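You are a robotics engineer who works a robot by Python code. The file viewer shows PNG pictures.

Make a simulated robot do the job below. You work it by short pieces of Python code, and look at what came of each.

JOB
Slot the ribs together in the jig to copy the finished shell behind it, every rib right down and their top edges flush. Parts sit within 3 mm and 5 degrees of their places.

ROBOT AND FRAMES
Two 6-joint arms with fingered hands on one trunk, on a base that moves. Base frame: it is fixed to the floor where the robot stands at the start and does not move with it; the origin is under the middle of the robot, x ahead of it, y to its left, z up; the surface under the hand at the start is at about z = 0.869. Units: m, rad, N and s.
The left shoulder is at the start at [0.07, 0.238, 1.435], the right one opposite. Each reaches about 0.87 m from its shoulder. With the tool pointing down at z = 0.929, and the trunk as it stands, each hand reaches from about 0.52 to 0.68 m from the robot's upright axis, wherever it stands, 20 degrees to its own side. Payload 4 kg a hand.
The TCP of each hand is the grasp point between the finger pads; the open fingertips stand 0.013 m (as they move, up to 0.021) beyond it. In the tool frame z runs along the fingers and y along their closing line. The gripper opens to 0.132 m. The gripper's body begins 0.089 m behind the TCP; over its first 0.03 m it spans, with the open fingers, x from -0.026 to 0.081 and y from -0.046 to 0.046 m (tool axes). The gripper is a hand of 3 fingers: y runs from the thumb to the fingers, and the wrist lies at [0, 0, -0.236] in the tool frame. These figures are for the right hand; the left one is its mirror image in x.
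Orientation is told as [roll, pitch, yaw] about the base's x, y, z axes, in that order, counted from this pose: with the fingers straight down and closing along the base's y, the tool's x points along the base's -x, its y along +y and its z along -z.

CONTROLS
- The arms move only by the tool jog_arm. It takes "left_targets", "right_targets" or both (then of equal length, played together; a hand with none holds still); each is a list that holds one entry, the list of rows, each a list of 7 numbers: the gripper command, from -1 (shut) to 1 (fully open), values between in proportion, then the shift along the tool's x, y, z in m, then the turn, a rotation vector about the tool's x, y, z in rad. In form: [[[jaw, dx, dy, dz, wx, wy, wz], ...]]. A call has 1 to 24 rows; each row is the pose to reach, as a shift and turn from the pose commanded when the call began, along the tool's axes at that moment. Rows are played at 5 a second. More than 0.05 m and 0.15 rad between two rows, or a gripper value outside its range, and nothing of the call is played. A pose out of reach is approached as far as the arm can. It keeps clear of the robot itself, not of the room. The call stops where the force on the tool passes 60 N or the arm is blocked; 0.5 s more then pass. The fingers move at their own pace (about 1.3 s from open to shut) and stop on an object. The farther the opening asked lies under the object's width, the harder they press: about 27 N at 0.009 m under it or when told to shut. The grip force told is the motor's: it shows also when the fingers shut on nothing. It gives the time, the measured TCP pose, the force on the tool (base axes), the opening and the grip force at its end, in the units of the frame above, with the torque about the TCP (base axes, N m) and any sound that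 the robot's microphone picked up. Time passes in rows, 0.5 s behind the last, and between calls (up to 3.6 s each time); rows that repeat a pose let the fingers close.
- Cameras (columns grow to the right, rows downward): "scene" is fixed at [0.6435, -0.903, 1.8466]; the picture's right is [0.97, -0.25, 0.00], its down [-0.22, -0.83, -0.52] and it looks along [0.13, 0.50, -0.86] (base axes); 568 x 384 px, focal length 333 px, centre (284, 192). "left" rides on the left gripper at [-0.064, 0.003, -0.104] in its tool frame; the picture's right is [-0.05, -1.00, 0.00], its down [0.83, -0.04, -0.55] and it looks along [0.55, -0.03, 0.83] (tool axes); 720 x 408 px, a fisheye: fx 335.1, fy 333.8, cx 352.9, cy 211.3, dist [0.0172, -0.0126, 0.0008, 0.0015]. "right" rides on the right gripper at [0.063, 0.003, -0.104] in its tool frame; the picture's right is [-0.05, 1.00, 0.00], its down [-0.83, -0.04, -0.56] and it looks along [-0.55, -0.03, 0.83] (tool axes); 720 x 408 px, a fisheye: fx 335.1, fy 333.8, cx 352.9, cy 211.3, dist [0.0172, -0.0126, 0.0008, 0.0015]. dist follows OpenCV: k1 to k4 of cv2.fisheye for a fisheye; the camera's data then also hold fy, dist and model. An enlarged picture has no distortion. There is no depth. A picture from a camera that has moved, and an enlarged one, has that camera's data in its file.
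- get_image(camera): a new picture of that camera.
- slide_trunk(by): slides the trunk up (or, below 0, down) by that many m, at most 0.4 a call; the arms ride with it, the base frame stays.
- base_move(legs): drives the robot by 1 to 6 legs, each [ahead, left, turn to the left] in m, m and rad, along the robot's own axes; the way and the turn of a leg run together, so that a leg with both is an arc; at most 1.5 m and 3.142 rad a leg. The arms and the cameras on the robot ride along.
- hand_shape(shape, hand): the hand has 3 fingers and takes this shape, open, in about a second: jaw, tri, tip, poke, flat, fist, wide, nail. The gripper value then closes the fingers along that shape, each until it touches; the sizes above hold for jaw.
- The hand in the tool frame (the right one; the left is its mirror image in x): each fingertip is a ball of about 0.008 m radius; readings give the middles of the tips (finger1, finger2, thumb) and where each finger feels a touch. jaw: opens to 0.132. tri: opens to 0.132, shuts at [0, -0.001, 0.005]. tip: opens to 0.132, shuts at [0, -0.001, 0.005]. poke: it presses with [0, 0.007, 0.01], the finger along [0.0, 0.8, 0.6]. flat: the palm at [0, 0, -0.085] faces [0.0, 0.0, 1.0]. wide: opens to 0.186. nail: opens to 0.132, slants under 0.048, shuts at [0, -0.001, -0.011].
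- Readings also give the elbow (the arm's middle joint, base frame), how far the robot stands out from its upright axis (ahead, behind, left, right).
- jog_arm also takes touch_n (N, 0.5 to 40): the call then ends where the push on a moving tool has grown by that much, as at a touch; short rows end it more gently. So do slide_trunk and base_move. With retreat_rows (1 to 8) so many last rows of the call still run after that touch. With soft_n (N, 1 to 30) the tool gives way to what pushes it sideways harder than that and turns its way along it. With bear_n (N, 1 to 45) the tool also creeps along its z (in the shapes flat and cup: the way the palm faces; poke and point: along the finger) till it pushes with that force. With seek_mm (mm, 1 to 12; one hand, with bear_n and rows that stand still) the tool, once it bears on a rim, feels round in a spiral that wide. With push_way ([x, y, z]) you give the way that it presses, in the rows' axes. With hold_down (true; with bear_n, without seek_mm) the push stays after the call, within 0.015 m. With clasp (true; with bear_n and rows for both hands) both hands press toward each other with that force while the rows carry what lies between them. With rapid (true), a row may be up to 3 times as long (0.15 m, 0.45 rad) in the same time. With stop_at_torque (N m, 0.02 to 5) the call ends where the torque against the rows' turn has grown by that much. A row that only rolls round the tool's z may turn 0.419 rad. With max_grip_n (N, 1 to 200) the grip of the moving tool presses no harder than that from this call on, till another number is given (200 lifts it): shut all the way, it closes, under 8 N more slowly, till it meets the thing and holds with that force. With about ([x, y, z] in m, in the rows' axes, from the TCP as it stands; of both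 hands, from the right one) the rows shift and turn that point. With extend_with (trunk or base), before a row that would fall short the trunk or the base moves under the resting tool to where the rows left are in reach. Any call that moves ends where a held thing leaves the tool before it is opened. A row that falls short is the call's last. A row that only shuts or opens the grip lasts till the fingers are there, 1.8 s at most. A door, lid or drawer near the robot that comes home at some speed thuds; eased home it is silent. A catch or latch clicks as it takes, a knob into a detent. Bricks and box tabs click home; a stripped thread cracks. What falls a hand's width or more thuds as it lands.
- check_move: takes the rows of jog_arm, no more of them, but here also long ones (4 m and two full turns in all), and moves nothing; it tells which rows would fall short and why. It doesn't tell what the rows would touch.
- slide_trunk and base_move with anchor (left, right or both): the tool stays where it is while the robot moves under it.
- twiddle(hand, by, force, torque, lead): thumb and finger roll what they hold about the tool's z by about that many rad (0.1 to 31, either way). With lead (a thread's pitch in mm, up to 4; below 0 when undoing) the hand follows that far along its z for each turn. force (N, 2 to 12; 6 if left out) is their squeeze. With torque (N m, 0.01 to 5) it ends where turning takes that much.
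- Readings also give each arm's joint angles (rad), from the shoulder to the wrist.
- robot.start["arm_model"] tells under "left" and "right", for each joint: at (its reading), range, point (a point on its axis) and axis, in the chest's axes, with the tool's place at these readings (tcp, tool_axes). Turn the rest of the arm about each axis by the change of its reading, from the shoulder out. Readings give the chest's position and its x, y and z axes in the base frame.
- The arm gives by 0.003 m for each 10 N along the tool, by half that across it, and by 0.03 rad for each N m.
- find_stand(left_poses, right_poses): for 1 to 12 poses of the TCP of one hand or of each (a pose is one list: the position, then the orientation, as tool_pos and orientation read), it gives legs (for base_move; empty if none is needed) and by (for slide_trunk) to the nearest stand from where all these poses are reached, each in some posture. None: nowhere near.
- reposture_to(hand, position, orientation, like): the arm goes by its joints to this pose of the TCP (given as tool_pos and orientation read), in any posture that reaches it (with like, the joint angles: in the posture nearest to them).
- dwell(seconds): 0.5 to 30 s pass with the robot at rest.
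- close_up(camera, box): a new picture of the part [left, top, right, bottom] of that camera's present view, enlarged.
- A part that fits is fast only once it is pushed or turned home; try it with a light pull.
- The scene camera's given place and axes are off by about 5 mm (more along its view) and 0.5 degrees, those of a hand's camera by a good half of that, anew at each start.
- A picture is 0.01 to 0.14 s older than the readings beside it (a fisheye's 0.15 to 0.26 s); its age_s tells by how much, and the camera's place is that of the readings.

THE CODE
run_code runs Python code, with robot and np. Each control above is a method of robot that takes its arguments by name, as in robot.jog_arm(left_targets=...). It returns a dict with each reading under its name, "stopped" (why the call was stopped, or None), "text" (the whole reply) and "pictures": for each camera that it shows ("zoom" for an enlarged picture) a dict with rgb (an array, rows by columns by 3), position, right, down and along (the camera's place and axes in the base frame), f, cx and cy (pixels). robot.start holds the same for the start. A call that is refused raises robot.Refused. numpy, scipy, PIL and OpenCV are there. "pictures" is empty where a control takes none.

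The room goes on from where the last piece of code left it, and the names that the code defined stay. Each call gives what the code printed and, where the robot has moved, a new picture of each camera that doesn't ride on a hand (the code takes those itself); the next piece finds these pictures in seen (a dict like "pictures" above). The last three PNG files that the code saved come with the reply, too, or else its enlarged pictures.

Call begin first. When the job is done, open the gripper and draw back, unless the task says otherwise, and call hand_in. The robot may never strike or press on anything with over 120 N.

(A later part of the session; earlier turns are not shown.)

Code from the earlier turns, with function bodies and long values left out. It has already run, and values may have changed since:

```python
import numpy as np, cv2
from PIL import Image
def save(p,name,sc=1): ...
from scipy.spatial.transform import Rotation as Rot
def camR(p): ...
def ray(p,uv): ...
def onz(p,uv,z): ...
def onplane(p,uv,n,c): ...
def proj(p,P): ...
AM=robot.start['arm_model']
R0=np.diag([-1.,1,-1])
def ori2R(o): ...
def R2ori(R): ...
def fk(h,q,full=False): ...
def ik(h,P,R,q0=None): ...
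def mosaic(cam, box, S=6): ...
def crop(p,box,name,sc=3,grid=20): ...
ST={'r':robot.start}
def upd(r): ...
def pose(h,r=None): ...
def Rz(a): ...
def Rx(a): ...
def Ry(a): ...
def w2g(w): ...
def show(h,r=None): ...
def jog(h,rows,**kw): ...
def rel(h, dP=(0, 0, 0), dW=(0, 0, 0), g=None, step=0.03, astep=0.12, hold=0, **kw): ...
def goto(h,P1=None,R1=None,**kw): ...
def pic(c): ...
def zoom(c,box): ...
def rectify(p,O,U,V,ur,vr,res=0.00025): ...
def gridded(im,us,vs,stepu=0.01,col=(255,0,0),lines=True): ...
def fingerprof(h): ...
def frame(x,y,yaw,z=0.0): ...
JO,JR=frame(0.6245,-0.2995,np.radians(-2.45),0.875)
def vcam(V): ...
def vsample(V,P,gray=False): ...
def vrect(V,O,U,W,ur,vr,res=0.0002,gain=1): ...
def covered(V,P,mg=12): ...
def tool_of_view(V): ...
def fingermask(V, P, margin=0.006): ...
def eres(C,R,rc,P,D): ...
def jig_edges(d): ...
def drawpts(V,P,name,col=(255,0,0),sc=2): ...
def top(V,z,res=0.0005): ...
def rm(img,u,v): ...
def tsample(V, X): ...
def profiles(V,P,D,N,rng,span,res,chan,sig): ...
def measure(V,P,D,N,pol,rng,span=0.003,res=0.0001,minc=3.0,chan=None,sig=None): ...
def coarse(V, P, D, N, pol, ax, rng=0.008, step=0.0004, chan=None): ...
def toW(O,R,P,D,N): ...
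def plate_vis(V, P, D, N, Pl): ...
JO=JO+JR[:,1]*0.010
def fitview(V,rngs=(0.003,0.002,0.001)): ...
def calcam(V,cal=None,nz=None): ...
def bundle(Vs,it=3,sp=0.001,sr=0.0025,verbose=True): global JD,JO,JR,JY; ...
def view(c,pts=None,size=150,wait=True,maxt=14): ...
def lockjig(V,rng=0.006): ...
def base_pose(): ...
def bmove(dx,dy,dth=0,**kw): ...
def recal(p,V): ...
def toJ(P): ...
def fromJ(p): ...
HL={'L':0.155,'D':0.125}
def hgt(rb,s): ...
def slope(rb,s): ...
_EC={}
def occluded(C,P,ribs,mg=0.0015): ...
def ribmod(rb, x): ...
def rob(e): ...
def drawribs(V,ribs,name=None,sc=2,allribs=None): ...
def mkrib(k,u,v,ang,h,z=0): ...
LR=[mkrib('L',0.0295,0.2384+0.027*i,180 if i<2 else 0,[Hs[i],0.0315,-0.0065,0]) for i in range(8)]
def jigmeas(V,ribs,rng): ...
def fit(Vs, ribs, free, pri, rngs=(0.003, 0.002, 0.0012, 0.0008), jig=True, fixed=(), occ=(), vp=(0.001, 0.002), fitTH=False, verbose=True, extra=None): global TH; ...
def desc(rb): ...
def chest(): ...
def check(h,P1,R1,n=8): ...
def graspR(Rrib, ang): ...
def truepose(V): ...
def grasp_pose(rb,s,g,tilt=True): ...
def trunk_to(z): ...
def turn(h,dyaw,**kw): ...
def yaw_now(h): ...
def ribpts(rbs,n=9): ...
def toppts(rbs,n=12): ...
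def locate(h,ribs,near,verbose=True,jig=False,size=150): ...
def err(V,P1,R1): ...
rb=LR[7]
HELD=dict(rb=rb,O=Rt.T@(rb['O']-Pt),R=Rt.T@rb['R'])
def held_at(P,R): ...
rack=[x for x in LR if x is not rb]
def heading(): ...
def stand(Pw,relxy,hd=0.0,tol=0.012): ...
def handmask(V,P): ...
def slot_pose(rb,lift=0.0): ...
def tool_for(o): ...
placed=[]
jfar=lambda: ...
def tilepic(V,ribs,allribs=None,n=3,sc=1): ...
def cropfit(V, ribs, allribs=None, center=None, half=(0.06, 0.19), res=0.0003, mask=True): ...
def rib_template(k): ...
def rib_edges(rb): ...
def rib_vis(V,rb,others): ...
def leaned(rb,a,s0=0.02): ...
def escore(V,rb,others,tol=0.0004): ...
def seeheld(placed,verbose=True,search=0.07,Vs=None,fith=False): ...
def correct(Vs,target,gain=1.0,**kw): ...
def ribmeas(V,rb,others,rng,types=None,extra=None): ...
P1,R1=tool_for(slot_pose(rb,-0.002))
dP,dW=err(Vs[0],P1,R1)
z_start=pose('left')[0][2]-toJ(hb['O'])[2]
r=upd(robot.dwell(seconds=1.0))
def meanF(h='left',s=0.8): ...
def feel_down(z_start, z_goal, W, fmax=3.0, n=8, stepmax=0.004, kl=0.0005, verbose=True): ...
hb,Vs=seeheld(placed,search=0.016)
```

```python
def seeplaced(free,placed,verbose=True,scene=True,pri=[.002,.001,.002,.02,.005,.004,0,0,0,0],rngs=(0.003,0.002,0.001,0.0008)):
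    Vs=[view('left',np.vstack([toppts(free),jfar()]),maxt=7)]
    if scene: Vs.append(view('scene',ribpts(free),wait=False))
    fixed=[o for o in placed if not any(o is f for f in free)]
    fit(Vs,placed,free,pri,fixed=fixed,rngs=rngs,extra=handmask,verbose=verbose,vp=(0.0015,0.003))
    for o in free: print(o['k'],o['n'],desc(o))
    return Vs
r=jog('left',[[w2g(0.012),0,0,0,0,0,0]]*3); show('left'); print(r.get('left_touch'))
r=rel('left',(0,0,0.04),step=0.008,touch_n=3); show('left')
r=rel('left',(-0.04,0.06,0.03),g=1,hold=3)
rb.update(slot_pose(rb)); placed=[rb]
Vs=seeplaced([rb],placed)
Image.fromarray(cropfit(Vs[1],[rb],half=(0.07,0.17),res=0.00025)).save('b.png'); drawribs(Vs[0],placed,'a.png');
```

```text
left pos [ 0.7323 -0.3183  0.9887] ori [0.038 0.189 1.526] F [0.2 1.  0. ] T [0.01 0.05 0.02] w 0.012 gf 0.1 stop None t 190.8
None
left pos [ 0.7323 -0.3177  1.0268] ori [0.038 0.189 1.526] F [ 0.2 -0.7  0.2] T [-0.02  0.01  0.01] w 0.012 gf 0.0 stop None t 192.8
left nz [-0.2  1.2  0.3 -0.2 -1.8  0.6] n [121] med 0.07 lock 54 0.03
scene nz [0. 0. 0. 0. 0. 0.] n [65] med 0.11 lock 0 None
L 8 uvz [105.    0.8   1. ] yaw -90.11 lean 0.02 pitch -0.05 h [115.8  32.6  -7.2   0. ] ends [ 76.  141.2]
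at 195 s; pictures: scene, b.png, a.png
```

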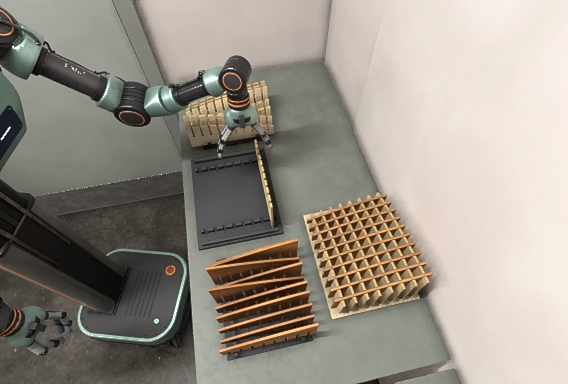

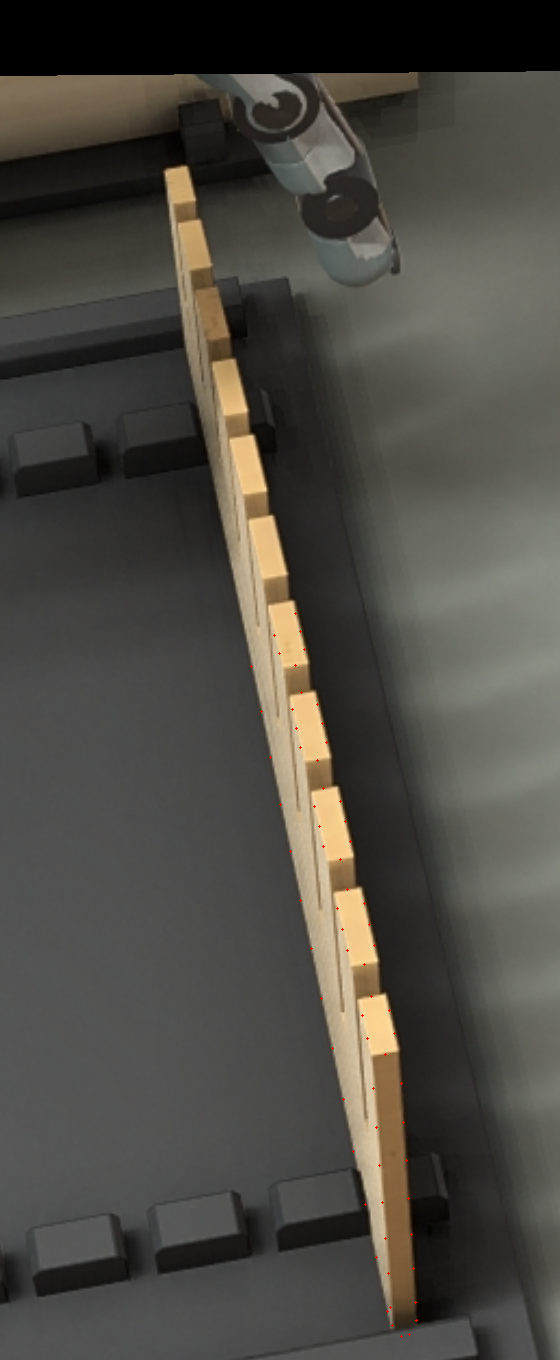

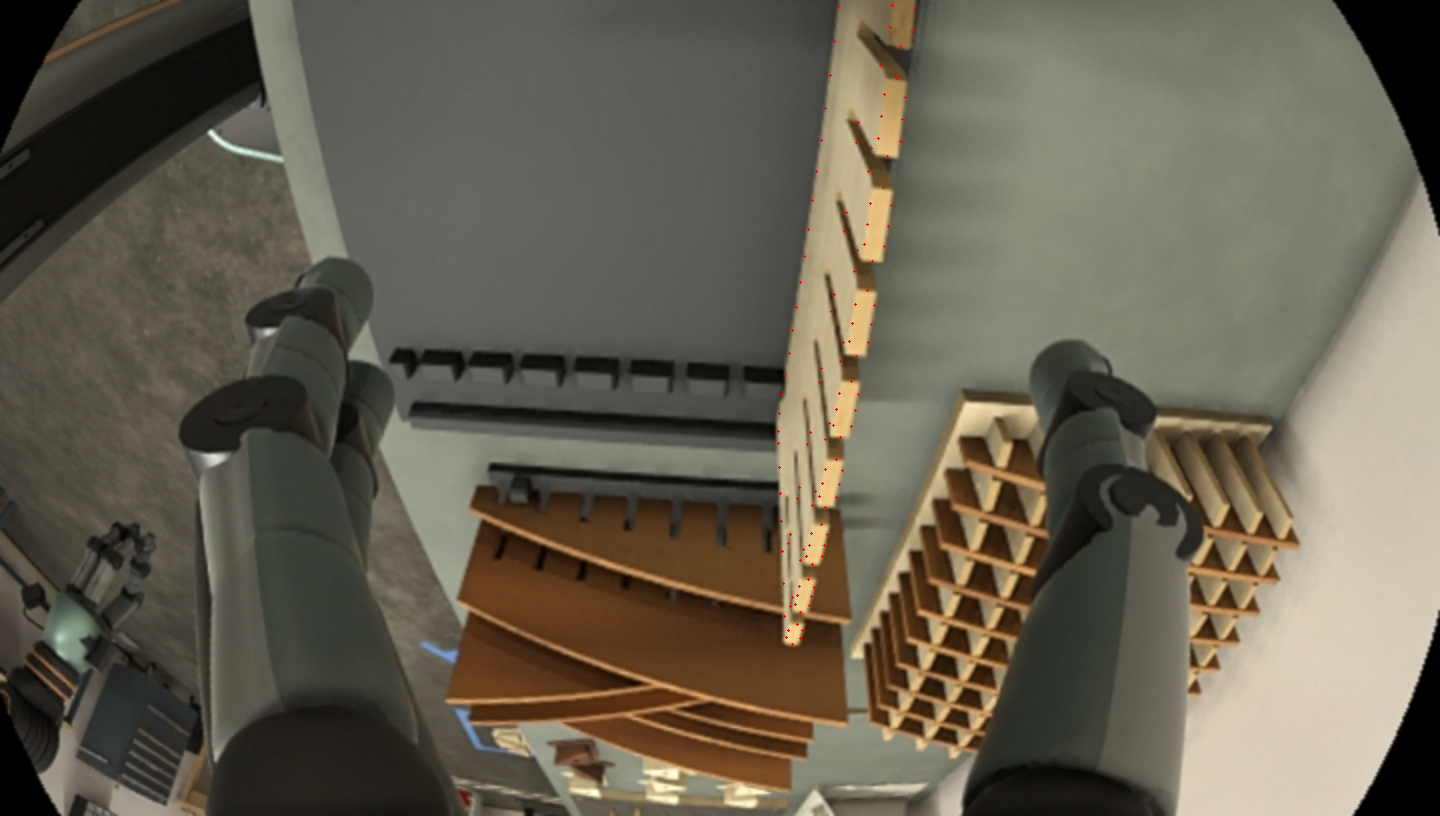

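```python
def travel():
    trunk_to(2.0); c,Rc=chest(); P,R=pose('left'); hd=heading()
    if P[2]<1.10: rel('left',(0,0,1.10-P[2]),step=0.02)
def pick(rb,rack,yaw,s=0.021,g=0.006,tilt=True,w=0.014,relxy=(0.63,0.24),hd=0.0,lift=0.05):
    global HELD
    Pg,Rg=grasp_pose(rb,s,g,tilt)
    travel(); c,Rc=chest(); h0=heading()
    P,R=pose('left'); y0=R2ori(R)[2]
    r=goto('left',c+Rz(h0)@[0.64,0.24,-0.375],Rz(y0)@R0,g=w2g(0.022))
    r=turn('left',np.radians(yaw)-hd-(yaw_now2()-h0)); assert not r['stopped'],r['stopped']
    stand(Pg,relxy,hd)
    r=goto('left',[Pg[0],Pg[1],1.07],Rg); assert not r['stopped'],r['stopped']
    trunk_to(Pg[2]+0.42)
    r=goto('left',Pg+[0,0,0.02],Rg,g=w2g(w),hold=2); assert not r['stopped'],r['stopped']
    near=sorted(rack,key=lambda o:np.linalg.norm(o['O']-rb['O']))[:3]
    for it in range(3):
        V=locate('left',rack,near,verbose=(it==0)); e=err(V,Pg+[0,0,0.02],Rg); print('hover err',np.round(e[0]*1000,1),np.round(e[1]*1000,1))
        if np.abs(e[0]).max()<0.001 and np.abs(e[1]).max()<0.008: break
        if it<2: rel('left',*e,hold=1)
    r=rel('left',e[0]+[0,0,-0.02],step=0.004,touch_n=2.5,hold=1); assert not r['stopped'],r['stopped']
    for it in range(2):
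        V=locate('left',rack,near,verbose=False); e=err(V,Pg,Rg); print('grasp err',np.round(e[0]*1000,1),np.round(e[1]*1000,1),ST['r'].get('left_touch'))
        if np.abs(e[0]).max()<0.0012: break
        if it<1: rel('left',e[0]*0.8,hold=1)
    Pt,Rt=truepose(V); HELD=dict(rb=rb,O=Rt.T@(rb['O']-Pt),R=Rt.T@rb['R'],g=g+(Pg-Pt)[2])
    r=jog('left',[[-1,0,0,0,0,0,0]]*4); print('grip',r['left_width'],r['left_finger_force'],r.get('left_touch'),r['left_mean force'])
    r=rel('left',(0,0,0.02),step=0.004,touch_n=6); assert not r['stopped'],r['stopped']
    r=rel('left',(0,0,lift-0.02),step=0.01,hold=4); HELD['W']=-r['left_mean force'][2]
    print('lifted',r['left_width'],r['left_finger_force'],r.get('left_touch'),r['left_mean force'])
    rack[:]=[o for o in rack if o is not rb]
def yaw_now2():
    h='left'; q=ST['r'][h+'_joint angles']; y=R2ori(pose(h)[1])[2]; est=q[6]-1.573+heading()
    return y+2*np.pi*np.round((est-y)/(2*np.pi))
rb=LR[4]; pick(rb,rack,-182.7)
save(pic('left'),'a.png')
```

```text
base [0.0647, -0.1833, -0.001] chest [0.065, -0.1863, 1.4912] stop None
left nz [-0.6  1.1 -0.2 -1.4 -0.1  1.1] n [] med None lock 138 0.08
hover err [-0.1  0.6 -1.4] [ 3.4  0.8 -0.3]
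hover err [-0.9 -2.1  1.3] [-5.3  1.5  0.8]
hover err [-1.5  1.3 -2.3] [2.6 0.2 3.2]
grasp err [-0.1  0.1  4.2] [3.7 3.6 2.9] None
grasp err [ 2.1 -0.7 -2.3] [3.3 0.2 0.9] None
grip 0.0019 27.0 [[-0.0122, 0.0023, 0.0049], [0.0122, 0.003, 0.0051], [0.0004, -0.0029, 0.0034]] [-0.02, -0.3, 0.22]
lifted 0.0021 26.8 [[-0.0119, 0.0026, 0.0052], [0.0124, 0.0034, 0.0053], [-0.0005, -0.0027, 0.0037]] [0.05, -0.25, -0.82]
at 217 s; pictures: scene, a.png
```

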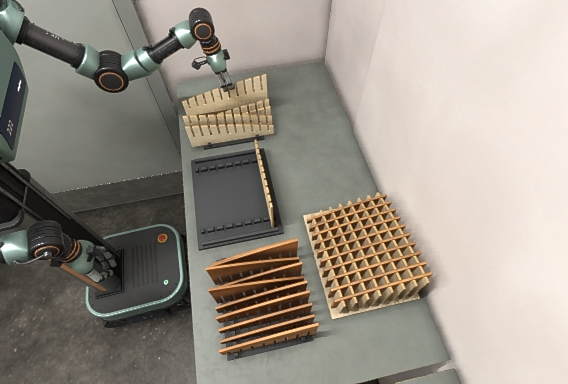

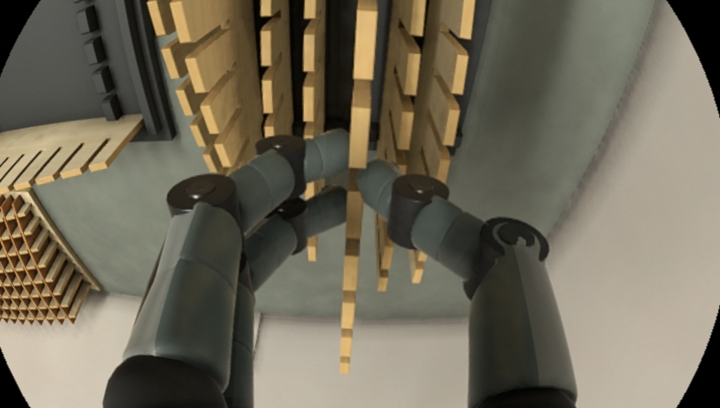

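```python
def inhand(others,verbose=True):
    hb=held_at(*pose('left')); V=view('left',toppts([hb]),maxt=4); V['nz']=np.zeros(6)
    X,sd=fit([V],others+[hb],[hb],[.003,.002,.003,0,.015,.01,0,0,0,0],jig=False,rngs=(0.004,0.002,0.001,0.0006),vp=(1e-6,1e-6),verbose=verbose)
    P,R=pose('left',V['r']); HELD['O']=R.T@(hb['O']-P); HELD['R']=R.T@hb['R']
    q=hb['R'].T@(P+R[:,2]*0.0045-hb['O']); HELD['s']=q[0]; HELD['g']=(hgt(hb,q[0])-q[2])/np.hypot(1,slope(hb,q[0]))
    print('in hand: s %.1f depth %.1f side %.1f'%(q[0]*1000,HELD['g']*1000,q[1]*1000),'moved',np.round(X[0,:6]*1000,1),'sd',np.round(sd[0,:6]*1000,1)); return hb,V
hb,V=inhand(rack); drawribs(V,[hb],'a.png')
# how do small moves follow?
for d in [(0,0,0.003),(0,0,0.003),(0,0,-0.003),(0,0,-0.003),(0,0,0.0)]:
    p0=pose('left')[0]; r=rel('left',d,hold=1); p1=pose('left')[0]; upd(robot.dwell(seconds=0.5)); p2=pose('left')[0]; upd(robot.dwell(seconds=1.5)); p3=pose('left')[0]
    print(d,np.round((p1-p0)*1000,1),np.round((p2-p0)*1000,1),np.round((p3-p0)*1000,1),ST['r']['chest position'],ST['r']['left_mean force'])
```

```text
left nz [-0.  0. -0. -0.  0.  0.] n [41] med 0.11 lock 0 None
in hand: s 19.0 depth 5.7 side 0.9 moved [ 1.1 -0.3  2.5  0.  -2.4 -1.3] sd [0.8 0.1 0.7 0.  4.9 1. ]
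(0, 0, 0.003) [1.9 0.8 3.1] [1.9 0.9 3.1] [1.8 0.8 3. ] [0.065, -0.1868, 1.4042] [-0.01, -0.33, -1.39]
(0, 0, 0.003) [-0.5 -1.1  3.5] [-0.4 -1.1  3.3] [-0.4 -1.1  3.2] [0.065, -0.1868, 1.4042] [0.05, 0.23, -1.23]
(0, 0, -0.003) [ 0.   0.5 -3.7] [ 0.2  0.5 -3.5] [ 0.2  0.4 -3.5] [0.065, -0.1868, 1.4042] [0.13, -0.12, -1.39]
(0, 0, -0.003) [-1.4 -1.2 -2.5] [-1.3 -1.2 -2.3] [-1.3 -1.2 -2.2] [0.065, -0.1868, 1.4042] [-0.18, 0.1, -1.15]
(0, 0, 0.0) [ 0.   0.  -0.1] [ 0.   0.  -0.1] [ 0.   0.  -0.1] [0.065, -0.1868, 1.4042] [0.13, -0.17, -1.16]
at 230 s; pictures: scene, a.png
```

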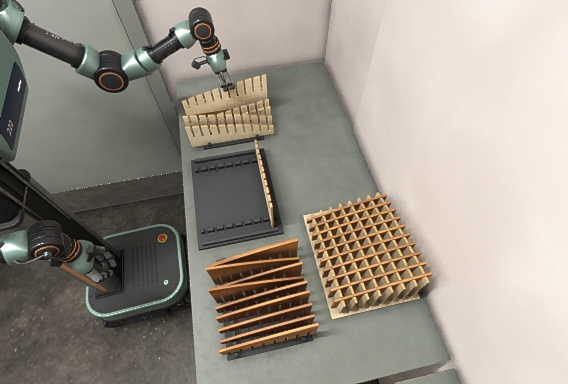

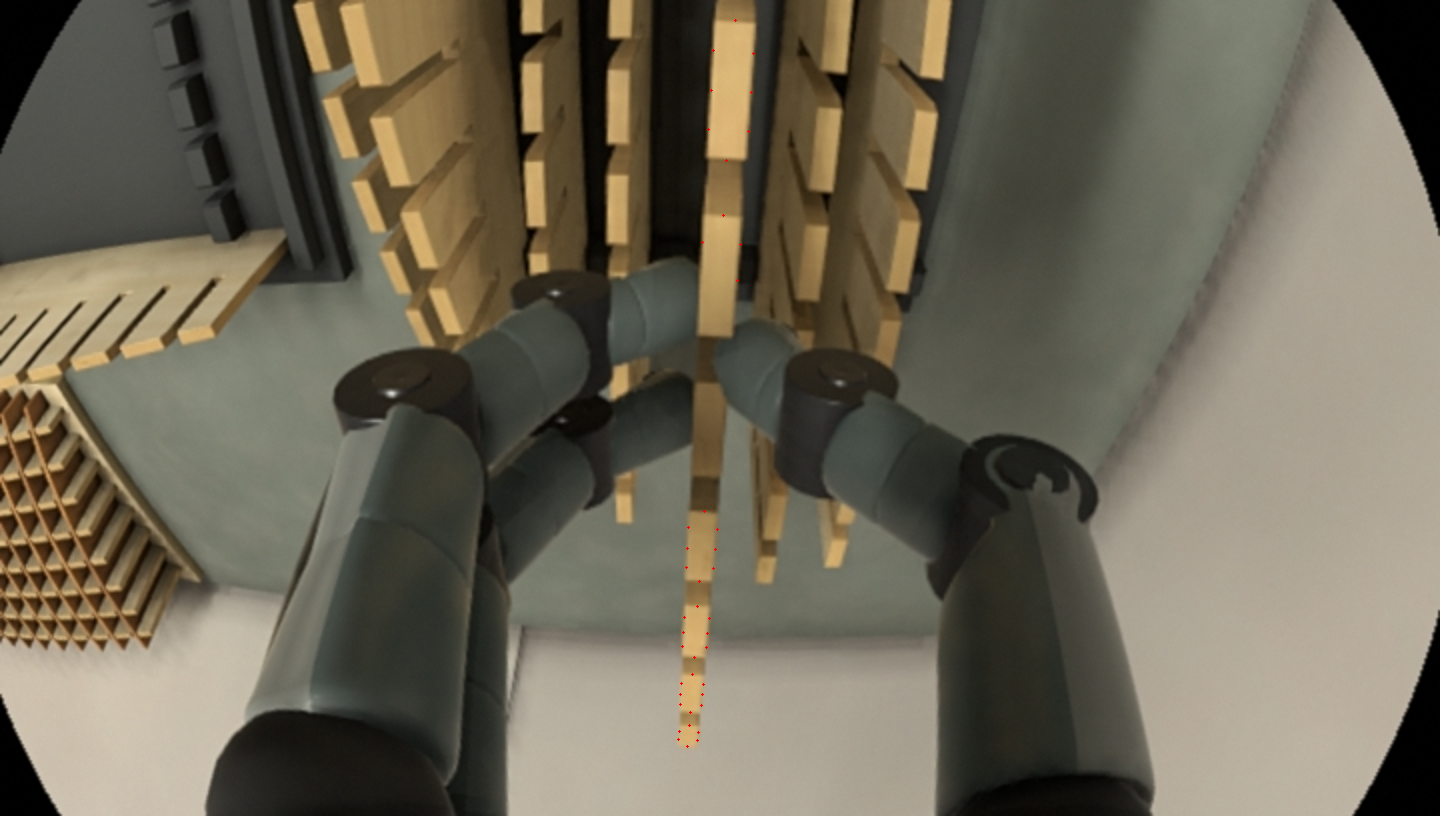

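```python
near=[LR[3],LR[5],LR[6]]
cmd=np.zeros(3); base=None
for d in [(0,0,0),(0,0,0.003),(0,0,-0.003),(0.002,0,0),(-0.002,0,0),(0,0.002,0),(0,-0.002,0)]:
    r=rel('left',d,hold=1); cmd=cmd+d; hb=held_at(*pose('left'))
    V=view('left',toppts(rack),maxt=8)
    fit([V],rack+[hb],[],np.zeros((0,10)),fixed=rack,jig=False,vp=(0.0015,0.003),verbose=False); a=truepose(V); V['nz']=np.zeros(6)
    fit([V],rack+[hb],[],np.zeros((0,10)),fixed=near,jig=False,vp=(0.0015,0.003),verbose=False); b=truepose(V)
    if base is None: base=a
    print(np.round(cmd*1000),'read',np.round((pose('left')[0]-base[0]-cmd)*1000,1),'all',np.round((a[0]-base[0]-cmd)*1000,1),np.round(Rot.from_matrix(a[1]@base[1].T).as_rotvec()*1000,1),'near',np.round((b[0]-base[0]-cmd)*1000,1),np.round(Rot.from_matrix(b[1]@base[1].T).as_rotvec()*1000,1))
drawribs(V,rack,'a.png',allribs=rack+[hb]);
```

```text
[0. 0. 0.] read [ 0.  -2.6 -0.6] all [0. 0. 0.] [0. 0. 0.] near [ 0.  -0.1  0.1] [0.9 0.2 0.3]
[0. 0. 3.] read [ 1.3 -1.9 -0.7] all [ 0.5 -0.9 -0.5] [ 1.3  0.1 -1.7] near [ 0.6 -1.  -0.5] [ 2.  -0.  -1.4]
[0. 0. 0.] read [ 1.3 -2.4 -0. ] all [ 1.  -1.4  1.2] [ 1.1  1.2 -2. ] near [ 1.  -1.5  1.3] [ 1.9  0.5 -1.7]
[2. 0. 0.] read [ 2.1 -2.1 -0.6] all [ 3.  -0.6  0.9] [ 1.3  0.2 -1.3] near [ 3.  -0.6  1. ] [ 1.7 -0.4 -1.2]
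[0. 0. 0.] read [ 1.5 -1.4 -0.3] all [ 1.7 -0.1  0.9] [ 2.1 -2.6  0.3] near [ 1.7 -0.2  0.8] [ 3.  -3.1  0.5]
[0. 2. 0.] read [ 1.5  0.2 -0.4] all [ 2.  -0.1  0.2] [ 0.2 -2.7 -0.1] near [ 2.  -0.2  0.2] [ 1.  -3.  -0.1]
[0. 0. 0.] read [ 1.7 -2.3 -1.3] all [ 2.5 -0.5 -0.6] [-1.  -1.4 -1.5] near [ 2.5 -0.6 -0.6] [-0.1 -1.9 -1.1]
at 238 s; pictures: scene, a.png
```

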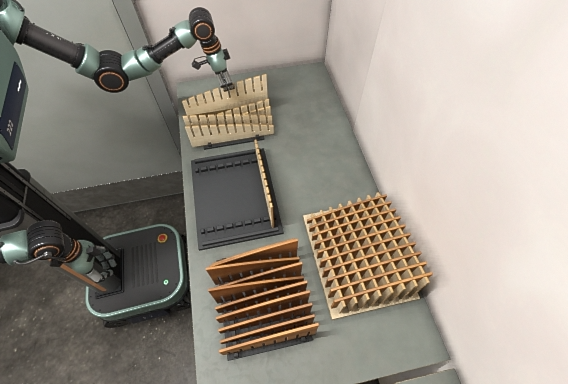

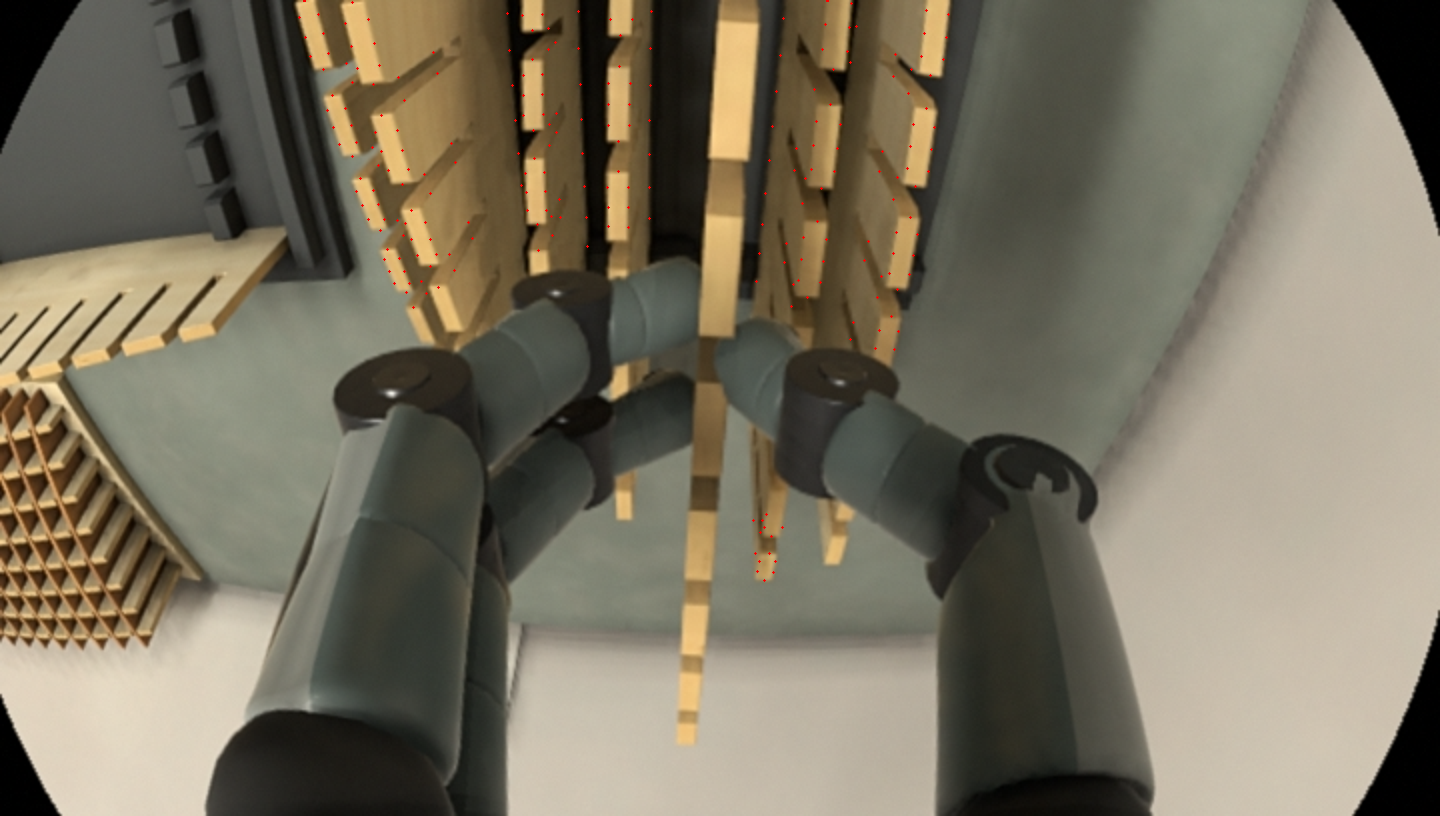

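```python
def prelean(a=0.040):
    hb=held_at(np.zeros(3),np.eye(3)); o=leaned(hb,a,HELD.get('s',0.02)); HELD['O']=o['O']; HELD['R']=o['R']
def carry(rb,placed,relxy=(0.635,0.22),hd=-20,hover=0.032,clear=1.025,way=-1):
    trunk_to(2.0); hb=held_at(*pose('left'))
    if hb['O'][2]<clear: r=rel('left',(0,0,clear-hb['O'][2]),step=0.02); assert not r['stopped'],r['stopped']
    hb=held_at(*pose('left')); assert hb['O'][2]>clear-0.006,hb['O']
    Pp,Rp=tool_for(slot_pose(rb,hb['O'][2]-JO[2]))
    stand(Pp,relxy,np.radians(hd))
    t=check('left',Pp,Rp); assert 'every row is in reach' in t,t
    r=goto('left',Pp,Rp,astep=0.1); assert not r['stopped'],r['stopped']
    assert np.linalg.norm(pose('left')[0]-Pp)<0.006 and Rot.from_matrix(pose('left')[1]@Rp.T).magnitude()<0.03
    Pq,Rq=tool_for(slot_pose(rb,hover))
    r=upd(robot.slide_trunk(by=float(Pq[2]+0.405-chest()[0][2]),touch_n=3)); assert not r['stopped'],r['stopped']
    r=goto('left',Pq,Rq,step=0.006,hold=1,touch_n=3); assert not r['stopped'],r['stopped']
    print('joints',r['left_joint angles'])
def corner_err(hb,target):
    pts=np.array([[s,0,a*hgt(hb,s)] for s in (-HL[hb['k']],HL[hb['k']]) for a in (0,1)])
    return ((pts@hb['R'].T+hb['O'])-(pts@target['R'].T+target['O']))@target['R']
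def align(target,placed,tol=(0.0008,0.0009),n=5,search=0.07):
    for it in range(n):
        hb,Vs=seeheld(placed,verbose=(it==0),search=search if it==0 else 0.024); e=corner_err(hb,target)
        print(' foot errors (s,t,z) low end',np.round(e[0]*1000,1),'tall end',np.round(e[2]*1000,1),'top t',np.round(e[[1,3],1]*1000,1))
        if np.abs(e[[0,2],0]).max()<tol[0] and np.abs(e[[0,2],1]).max()<tol[1] and np.abs(e[[1,3],1]).max()<0.0016 and abs(e[0,2]-e[2,2])<0.003 and np.abs(e[[0,2],2]).max()<0.003: break
        if it<n-1: correct(Vs,target,1.0 if np.abs(e).max()>0.003 else 0.65)
    return hb,Vs
prelean(); carry(rb,placed)
hb,Vs=seeheld(placed); correct(Vs,slot_pose(rb,0.019))
hb,Vs=align(slot_pose(rb,0.019),placed,search=0.024)
Image.fromarray(cropfit(Vs[1],[hb]+placed,half=(0.07,0.17),res=0.00025)).save('b.png')
```

```text
base [0.026, -0.2983, -0.348] chest [0.0298, -0.3008, 1.4896] stop None
joints [0.787, 0.047, 0.0, 0.979, 0.234, -1.756, -2.838]
left nz [ 1.6  2.2  0.6  0.1 -0.7  1. ] n [42] med 0.02 lock 71 0.03
scene nz [0. 0. 0. 0. 0. 0.] n [57] med 0.06 lock 0 None
lean search -0.002 score 7.01 median 2.01
uvz [76.2  2.4 31.6] yaw -90.71 lean -0.08 pitch -0.18 h [110.5  32.6  -7.2   0. ] ends [ 70.7 135.9]
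change in hand [ 1.1 -0.4 -1.5] [  0.8  -0.3 -10.4] sd [0.27 0.12 0.35 1.43 3.07 0.97 0.  ]
left nz [ 0.1  1.6  0.5  0.3 -3.   0.4] n [42] med 0.03 lock 76 0.03
scene nz [0. 0. 0. 0. 0. 0.] n [57] med 0.09 lock 0 None
lean search -0.004 score 6.83 median 3.64
uvz [75.7 -0.8 19.5] yaw -90.19 lean 0.22 pitch 0.37 h [110.5  32.6  -7.2   0. ] ends [ 70.7 135.9]
change in hand [-0.6  1.3  0.8] [-2.5 -0.1  1.7] sd [0.28 0.12 0.35 1.44 3.14 0.96 0.  ]
 foot errors (s,t,z) low end [ 0.8  1.2 -0.6] tall end [0.8 0.2 1.5] top t [ 1.  -0.3]
 foot errors (s,t,z) low end [0.2 0.3 0.4] tall end [ 0.2 -0.6  0.4] top t [ 0.3 -0.4]
at 256 s; pictures: scene, b.png
```

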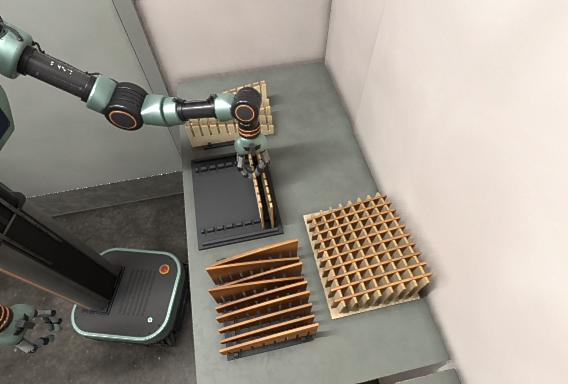

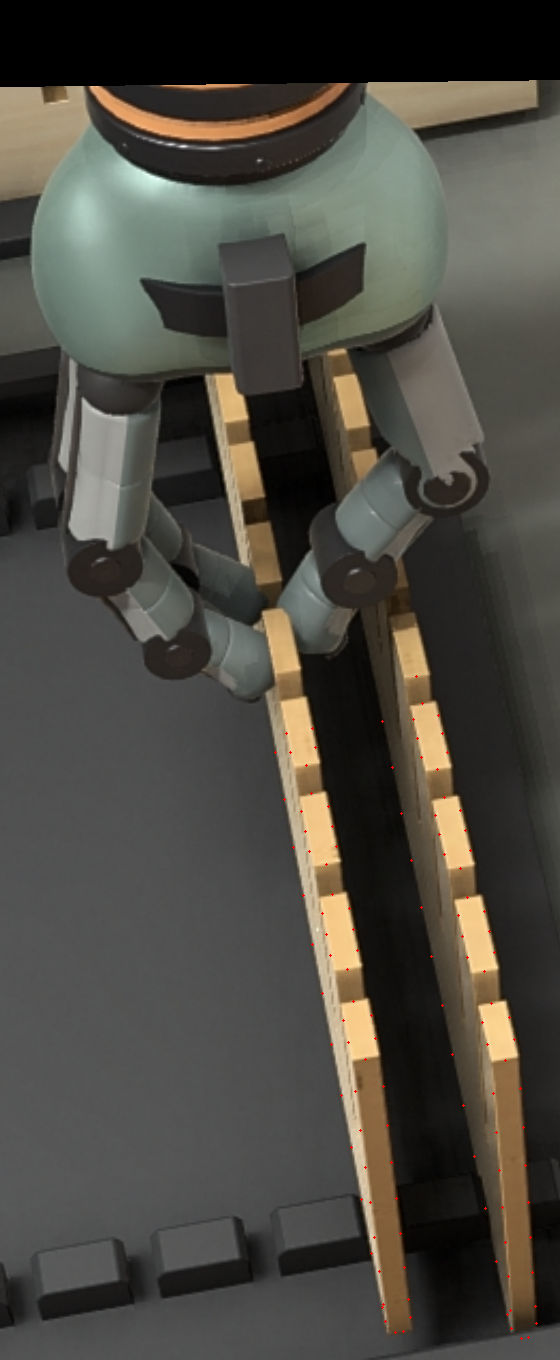

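```python
def slot_pose(rb,lift=0.0):
    o=dict(rb); n=rb['n']
    if rb['k']=='L': o['O']=fromJ([(n-4.5)*0.03,0.0005,lift]); o['R']=JR@Rz(-np.pi/2)
    else: o['O']=fromJ([0,0.0005-(n-5.5)*0.03,lift]); o['R']=JR.copy()
    return o
def insert(hb,Vs,z_goal):
    z_start=pose('left')[0][2]-toJ(hb['O'])[2]; W=-meanF(s=1.5)[2]
    d=slot_pose(hb,0)['O']-hb['O']; z=toJ(hb['O'])[2]
    r=rel('left',[d[0]*0.5,d[1]*0.5,max(z_goal,0.003)-z],step=0.0015,touch_n=2.5)
    res=feel_down(z_start,z_goal,W); print(res); return z_start,W
z_start,W=insert(hb,Vs,0.004)
hb,Vs=seeheld(placed,search=0.02); print(ST['r'].get('left_touch'))
T,R=pose('left')
Image.fromarray(cropfit(Vs[1],[hb]+placed,center=T,half=(0.06,0.05),res=0.00015)).save('b.png'); drawribs(Vs[0],[hb]+placed,'a.png');
```

```text
z 7.5 F [-0.5 -2.1  1.3]
 z 6.9 F [-0.  -1.8  1.3]
 z 2.6 F [0.  0.1 0.1]
('goal', np.float64(0.0026273658461880567), array([0.03, 0.06, 0.08]))
left nz [ 0.   1.4 -0.1 -1.1 -0.6  0.4] n [44] med 0.02 lock 99 0.08
scene nz [0. 0. 0. 0. 0. 0.] n [54] med 0.14 lock 0 None
lean search 0.004 score 6.19 median 4.09
uvz [75.2 -0.7  2.8] yaw -90.11 lean -0.05 pitch -0.49 h [110.5  32.6  -7.2   0. ] ends [ 70.7 135.9]
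change in hand [-3.1  0.5  1.4] [2.5 9.7 0.4] sd [0.39 0.11 0.46 1.46 3.9  0.87 0.  ]
[[-0.0118, 0.0014, 0.0051], [0.0119, 0.0029, 0.0053], [0.0011, -0.0023, 0.0037]]
at 267 s; pictures: scene, b.png, a.png
```

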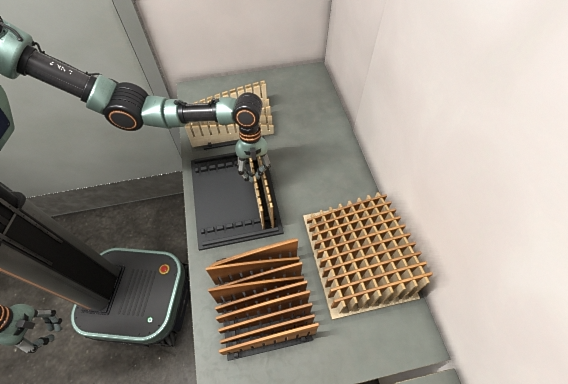

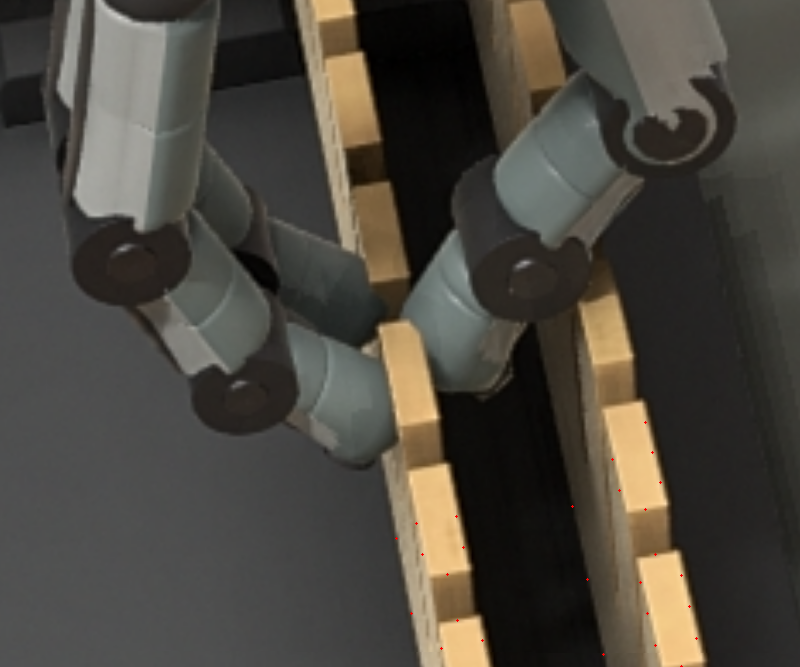

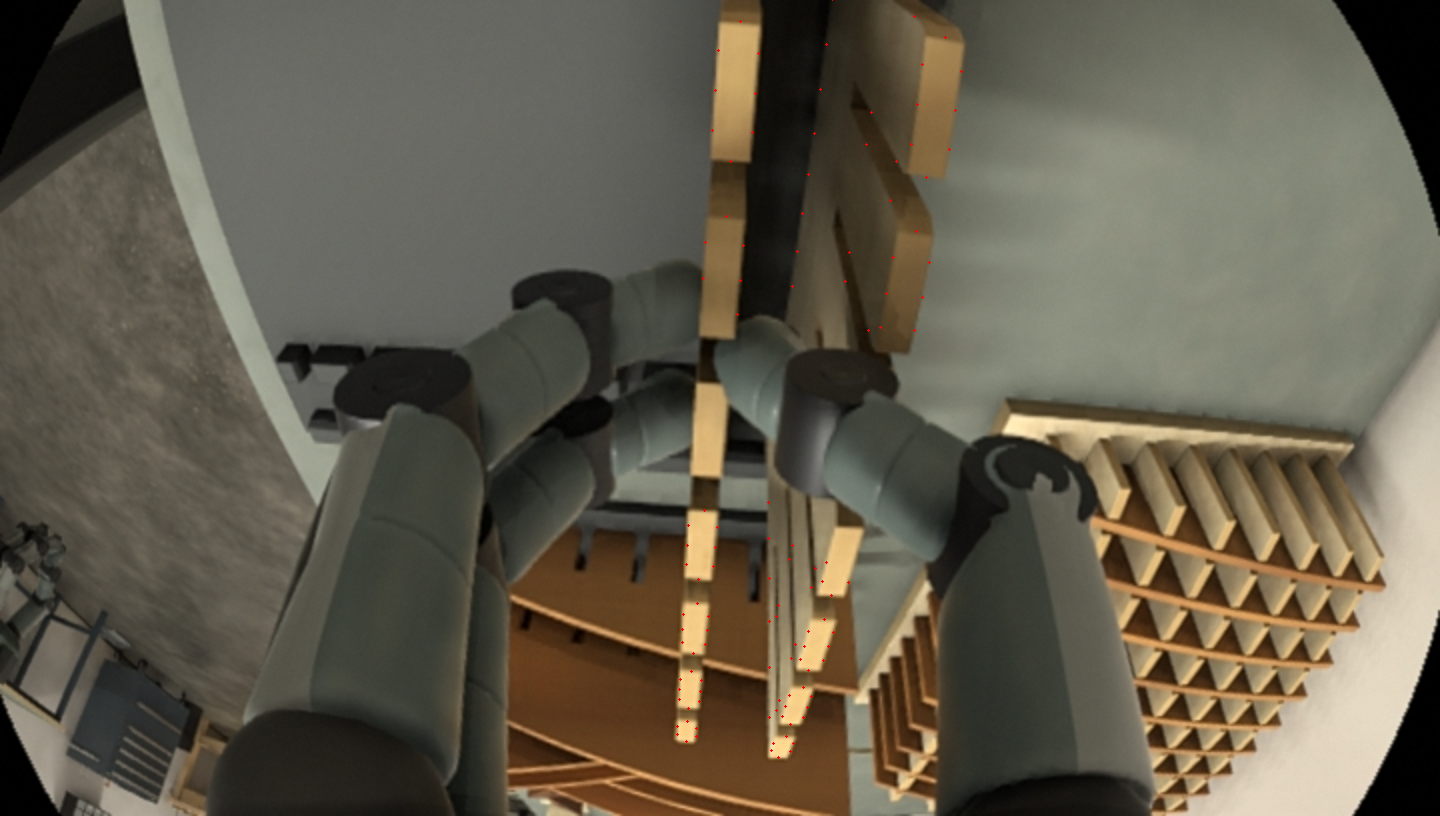

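```python
print(feel_down(z_start,-0.002,W)); print(ST['r'].get('left_touch'))
def nb_check(o,others):
    t=dict(o); V=view('scene',ribpts([t]),wait=False)
    fit([V],[t]+others,[t],[0,.001,0,.03,0,0,0,0,0,0],rngs=(0.003,0.0015,0.001),extra=handmask,verbose=False); print('neighbour',desc(t)); return V
V=nb_check(LR[7],[slot_pose(rb)])
r=jog('left',[[w2g(0.009),0,0,0,0,0,0]]*3); show('left'); print(r.get('left_touch'),r['left_fingertips'])
V=nb_check(LR[7],[slot_pose(rb)])
T,R=pose('left'); Image.fromarray(cropfit(V,[slot_pose(rb)]+placed,center=T,half=(0.06,0.05),res=0.00015)).save('b.png')
```

```text
z 2.6 F [-0.1  0.1  0. ]
 z 1.3 F [0.2 1.2 0.8]
 z 1.0 F [0.1 0.9 1.6]
 z 1.0 F [-0.2  0.1  1. ]
 z 1.0 F [-0.   0.5  1.9]
('bears', np.float64(0.0010273658461881219), array([-0.01,  0.5 ,  1.91]))
[[-0.0107, 0.0027, 0.005], [0.0117, 0.0029, 0.0042], [0.0002, -0.0032, 0.0041]]
neighbour uvz [105.    0.8   1. ] yaw -90.11 lean -0.70 pitch -0.05 h [115.8  32.6  -7.2   0. ] ends [ 76.  141.2]
left pos [ 0.7018 -0.3148  0.9844] ori [0.045 0.195 1.532] F [-0.2  0.4 -0.3] T [0.01 0.   0.  ] w 0.0085 gf 0.1 stop None t 278.0
None [[-0.0118, 0.0118, 0.0054], [0.0118, 0.0122, 0.0058], [0.0, -0.0132, 0.0036]]
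neighbour uvz [105.    0.8   1. ] yaw -90.11 lean -0.11 pitch -0.05 h [115.8  32.6  -7.2   0. ] ends [ 76.  141.2]
at 278 s; pictures: scene, b.png
```

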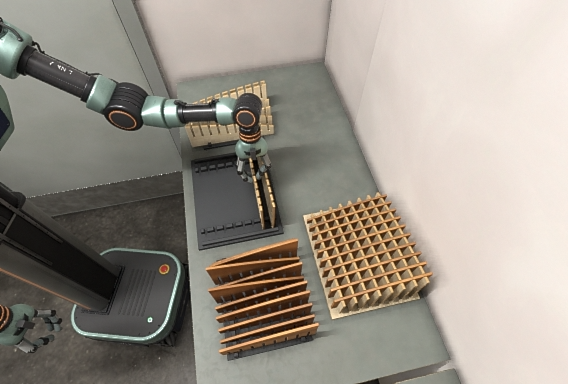

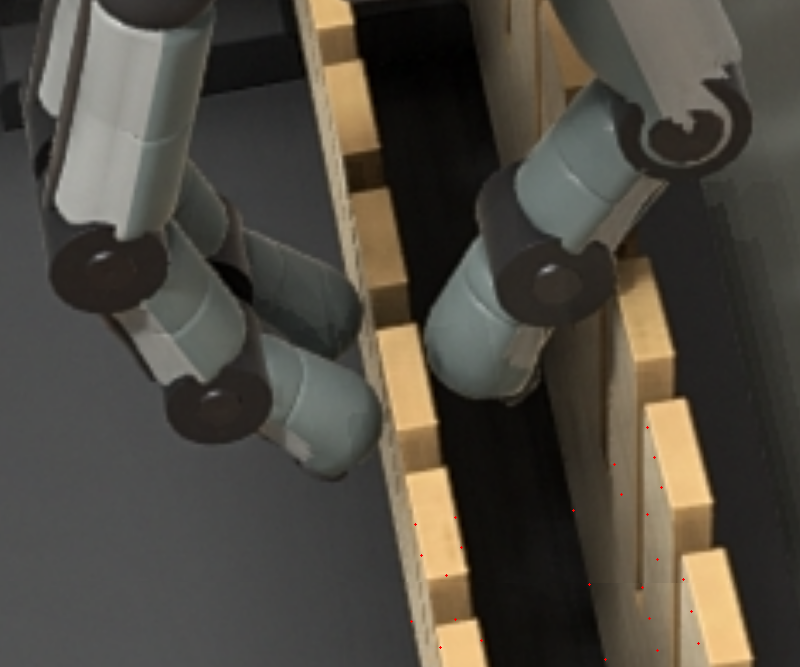

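```python
r=rel('left',(0,0,0.02),step=0.002,touch_n=3); show('left')
r=rel('left',(0,0,0.02),step=0.01)
r=rel('left',(-0.04,0.06,0.03),g=1,hold=3)
rb.update(slot_pose(rb)); placed=[LR[7],rb]
V=view('scene',ribpts(placed))
Image.fromarray(cropfit(V,placed,half=(0.07,0.17),res=0.00025)).save('b.png')
```

```text
left pos [ 0.7012 -0.314   1.0043] ori [0.045 0.195 1.532] F [ 0.4  0.5 -0.5] T [ 0.01  0.   -0.01] w 0.0086 gf 0.1 stop None t 280.6
at 283 s; pictures: scene, b.png
```

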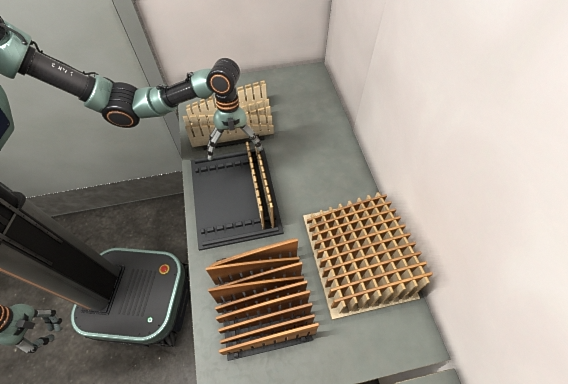

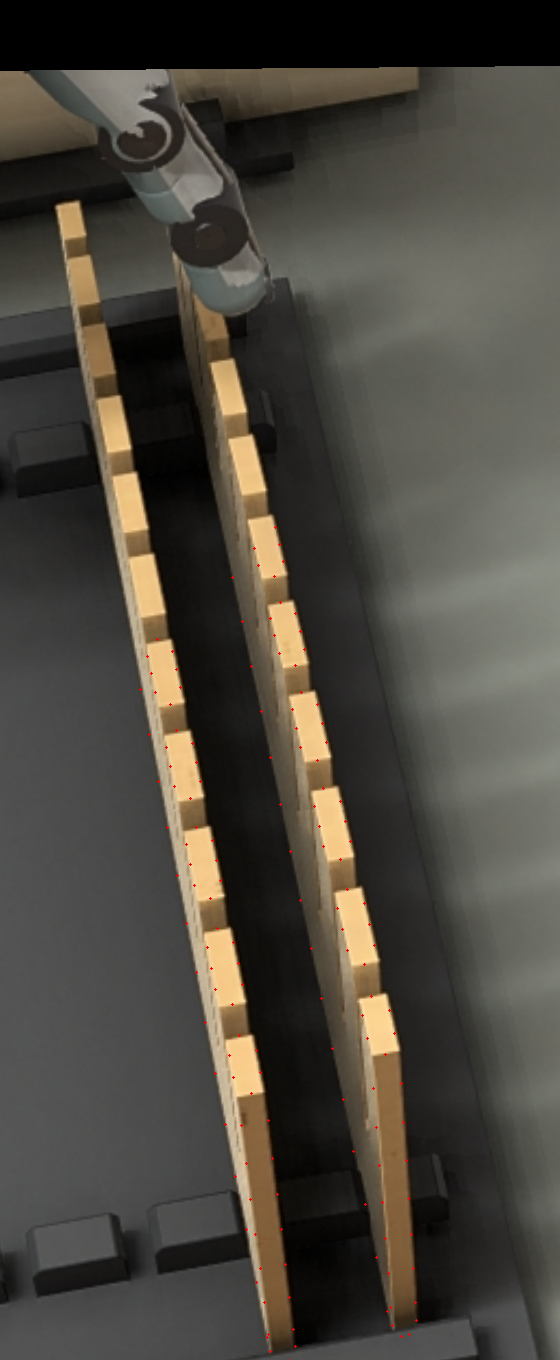

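```python
Vs=seeplaced(placed,placed)
rb=LR[1]; Pg,Rg=grasp_pose(rb,0.021,0.0055)
for x,y in [(0.61,0.24),(0.625,0.24),(0.64,0.24),(0.58,0.45),(0.595,0.45)]:
    print(x,y,[ (np.round(q[[3,5,6]],2),round(e,4)) for q,e in [ik('left',np.array([x,y,z]),Rg) for z in (-0.345,-0.42)]])
Rp=graspR(JR@Rz(-np.pi/2),np.radians(11.2)); Rp=Rot.from_rotvec(JR[:,1]*0.04).as_matrix()@Rp; print(R2ori(Rp))
q0=np.array(AM['left']['at']); q0[6]=2.8
for x,y in [(0.58,0.45),(0.595,0.45),(0.58,0.48)]:
    print(x,y,[ (np.round(q[[3,5,6]],2),round(e,4)) for q,e in [ik('left',np.array([x,y,z]),Rp,q0) for z in (-0.345,-0.44)]])
```

```text
left nz [-0.9  1.2 -0.4  0.  -1.   0. ] n [111, 126] med 0.06 lock 55 0.04
scene nz [0. 0. 0. 0. 0. 0.] n [78, 68] med 0.1 lock 0 None
L 8 uvz [104.9   0.8   0.7] yaw -90.00 lean 0.05 pitch 0.02 h [115.8  32.6  -7.2   0. ] ends [ 76.  141.2]
L 7 uvz [75.1 -0.3  0.7] yaw -90.14 lean 0.01 pitch -0.02 h [110.5  32.6  -7.2   0. ] ends [ 70.7 135.9]
0.61 0.24 [(array([ 0.86, -2.01,  1.52]), np.float64(0.0024)), (array([ 0.68, -1.8 ,  1.52]), np.float64(0.0))]
0.625 0.24 [(array([ 0.73, -1.95,  1.52]), np.float64(0.0)), (array([ 0.44, -1.69,  1.52]), np.float64(0.0))]
0.64 0.24 [(array([ 0.51, -1.84,  1.52]), np.float64(0.0)), (array([ 0.19, -1.55,  1.52]), np.float64(0.0073))]
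0.58 0.45 [(array([ 0.8 , -1.96,  1.23]), np.float64(0.0)), (array([ 0.57, -1.73,  1.22]), np.float64(0.0))]
0.595 0.45 [(array([ 0.64, -1.89,  1.22]), np.float64(0.0)), (array([ 0.19, -1.54,  1.19]), np.float64(0.0015))]
[0.0408 0.1953 1.5316]
0.58 0.45 [(array([ 0.92, -1.92,  2.85]), np.float64(0.0)), (array([ 0.65, -1.65,  2.75]), np.float64(0.0))]
0.595 0.45 [(array([ 0.79, -1.87,  2.81]), np.float64(0.0)), (array([ 0.42, -1.56,  2.69]), np.float64(0.0))]
0.58 0.48 [(array([ 0.79, -1.87,  2.76]), np.float64(0.0)), (array([ 0.41, -1.56,  2.64]), np.float64(0.0))]
at 284 s; pictures: scene, 784_zoom.png, 786_zoom.png, 787_zoom.png
```

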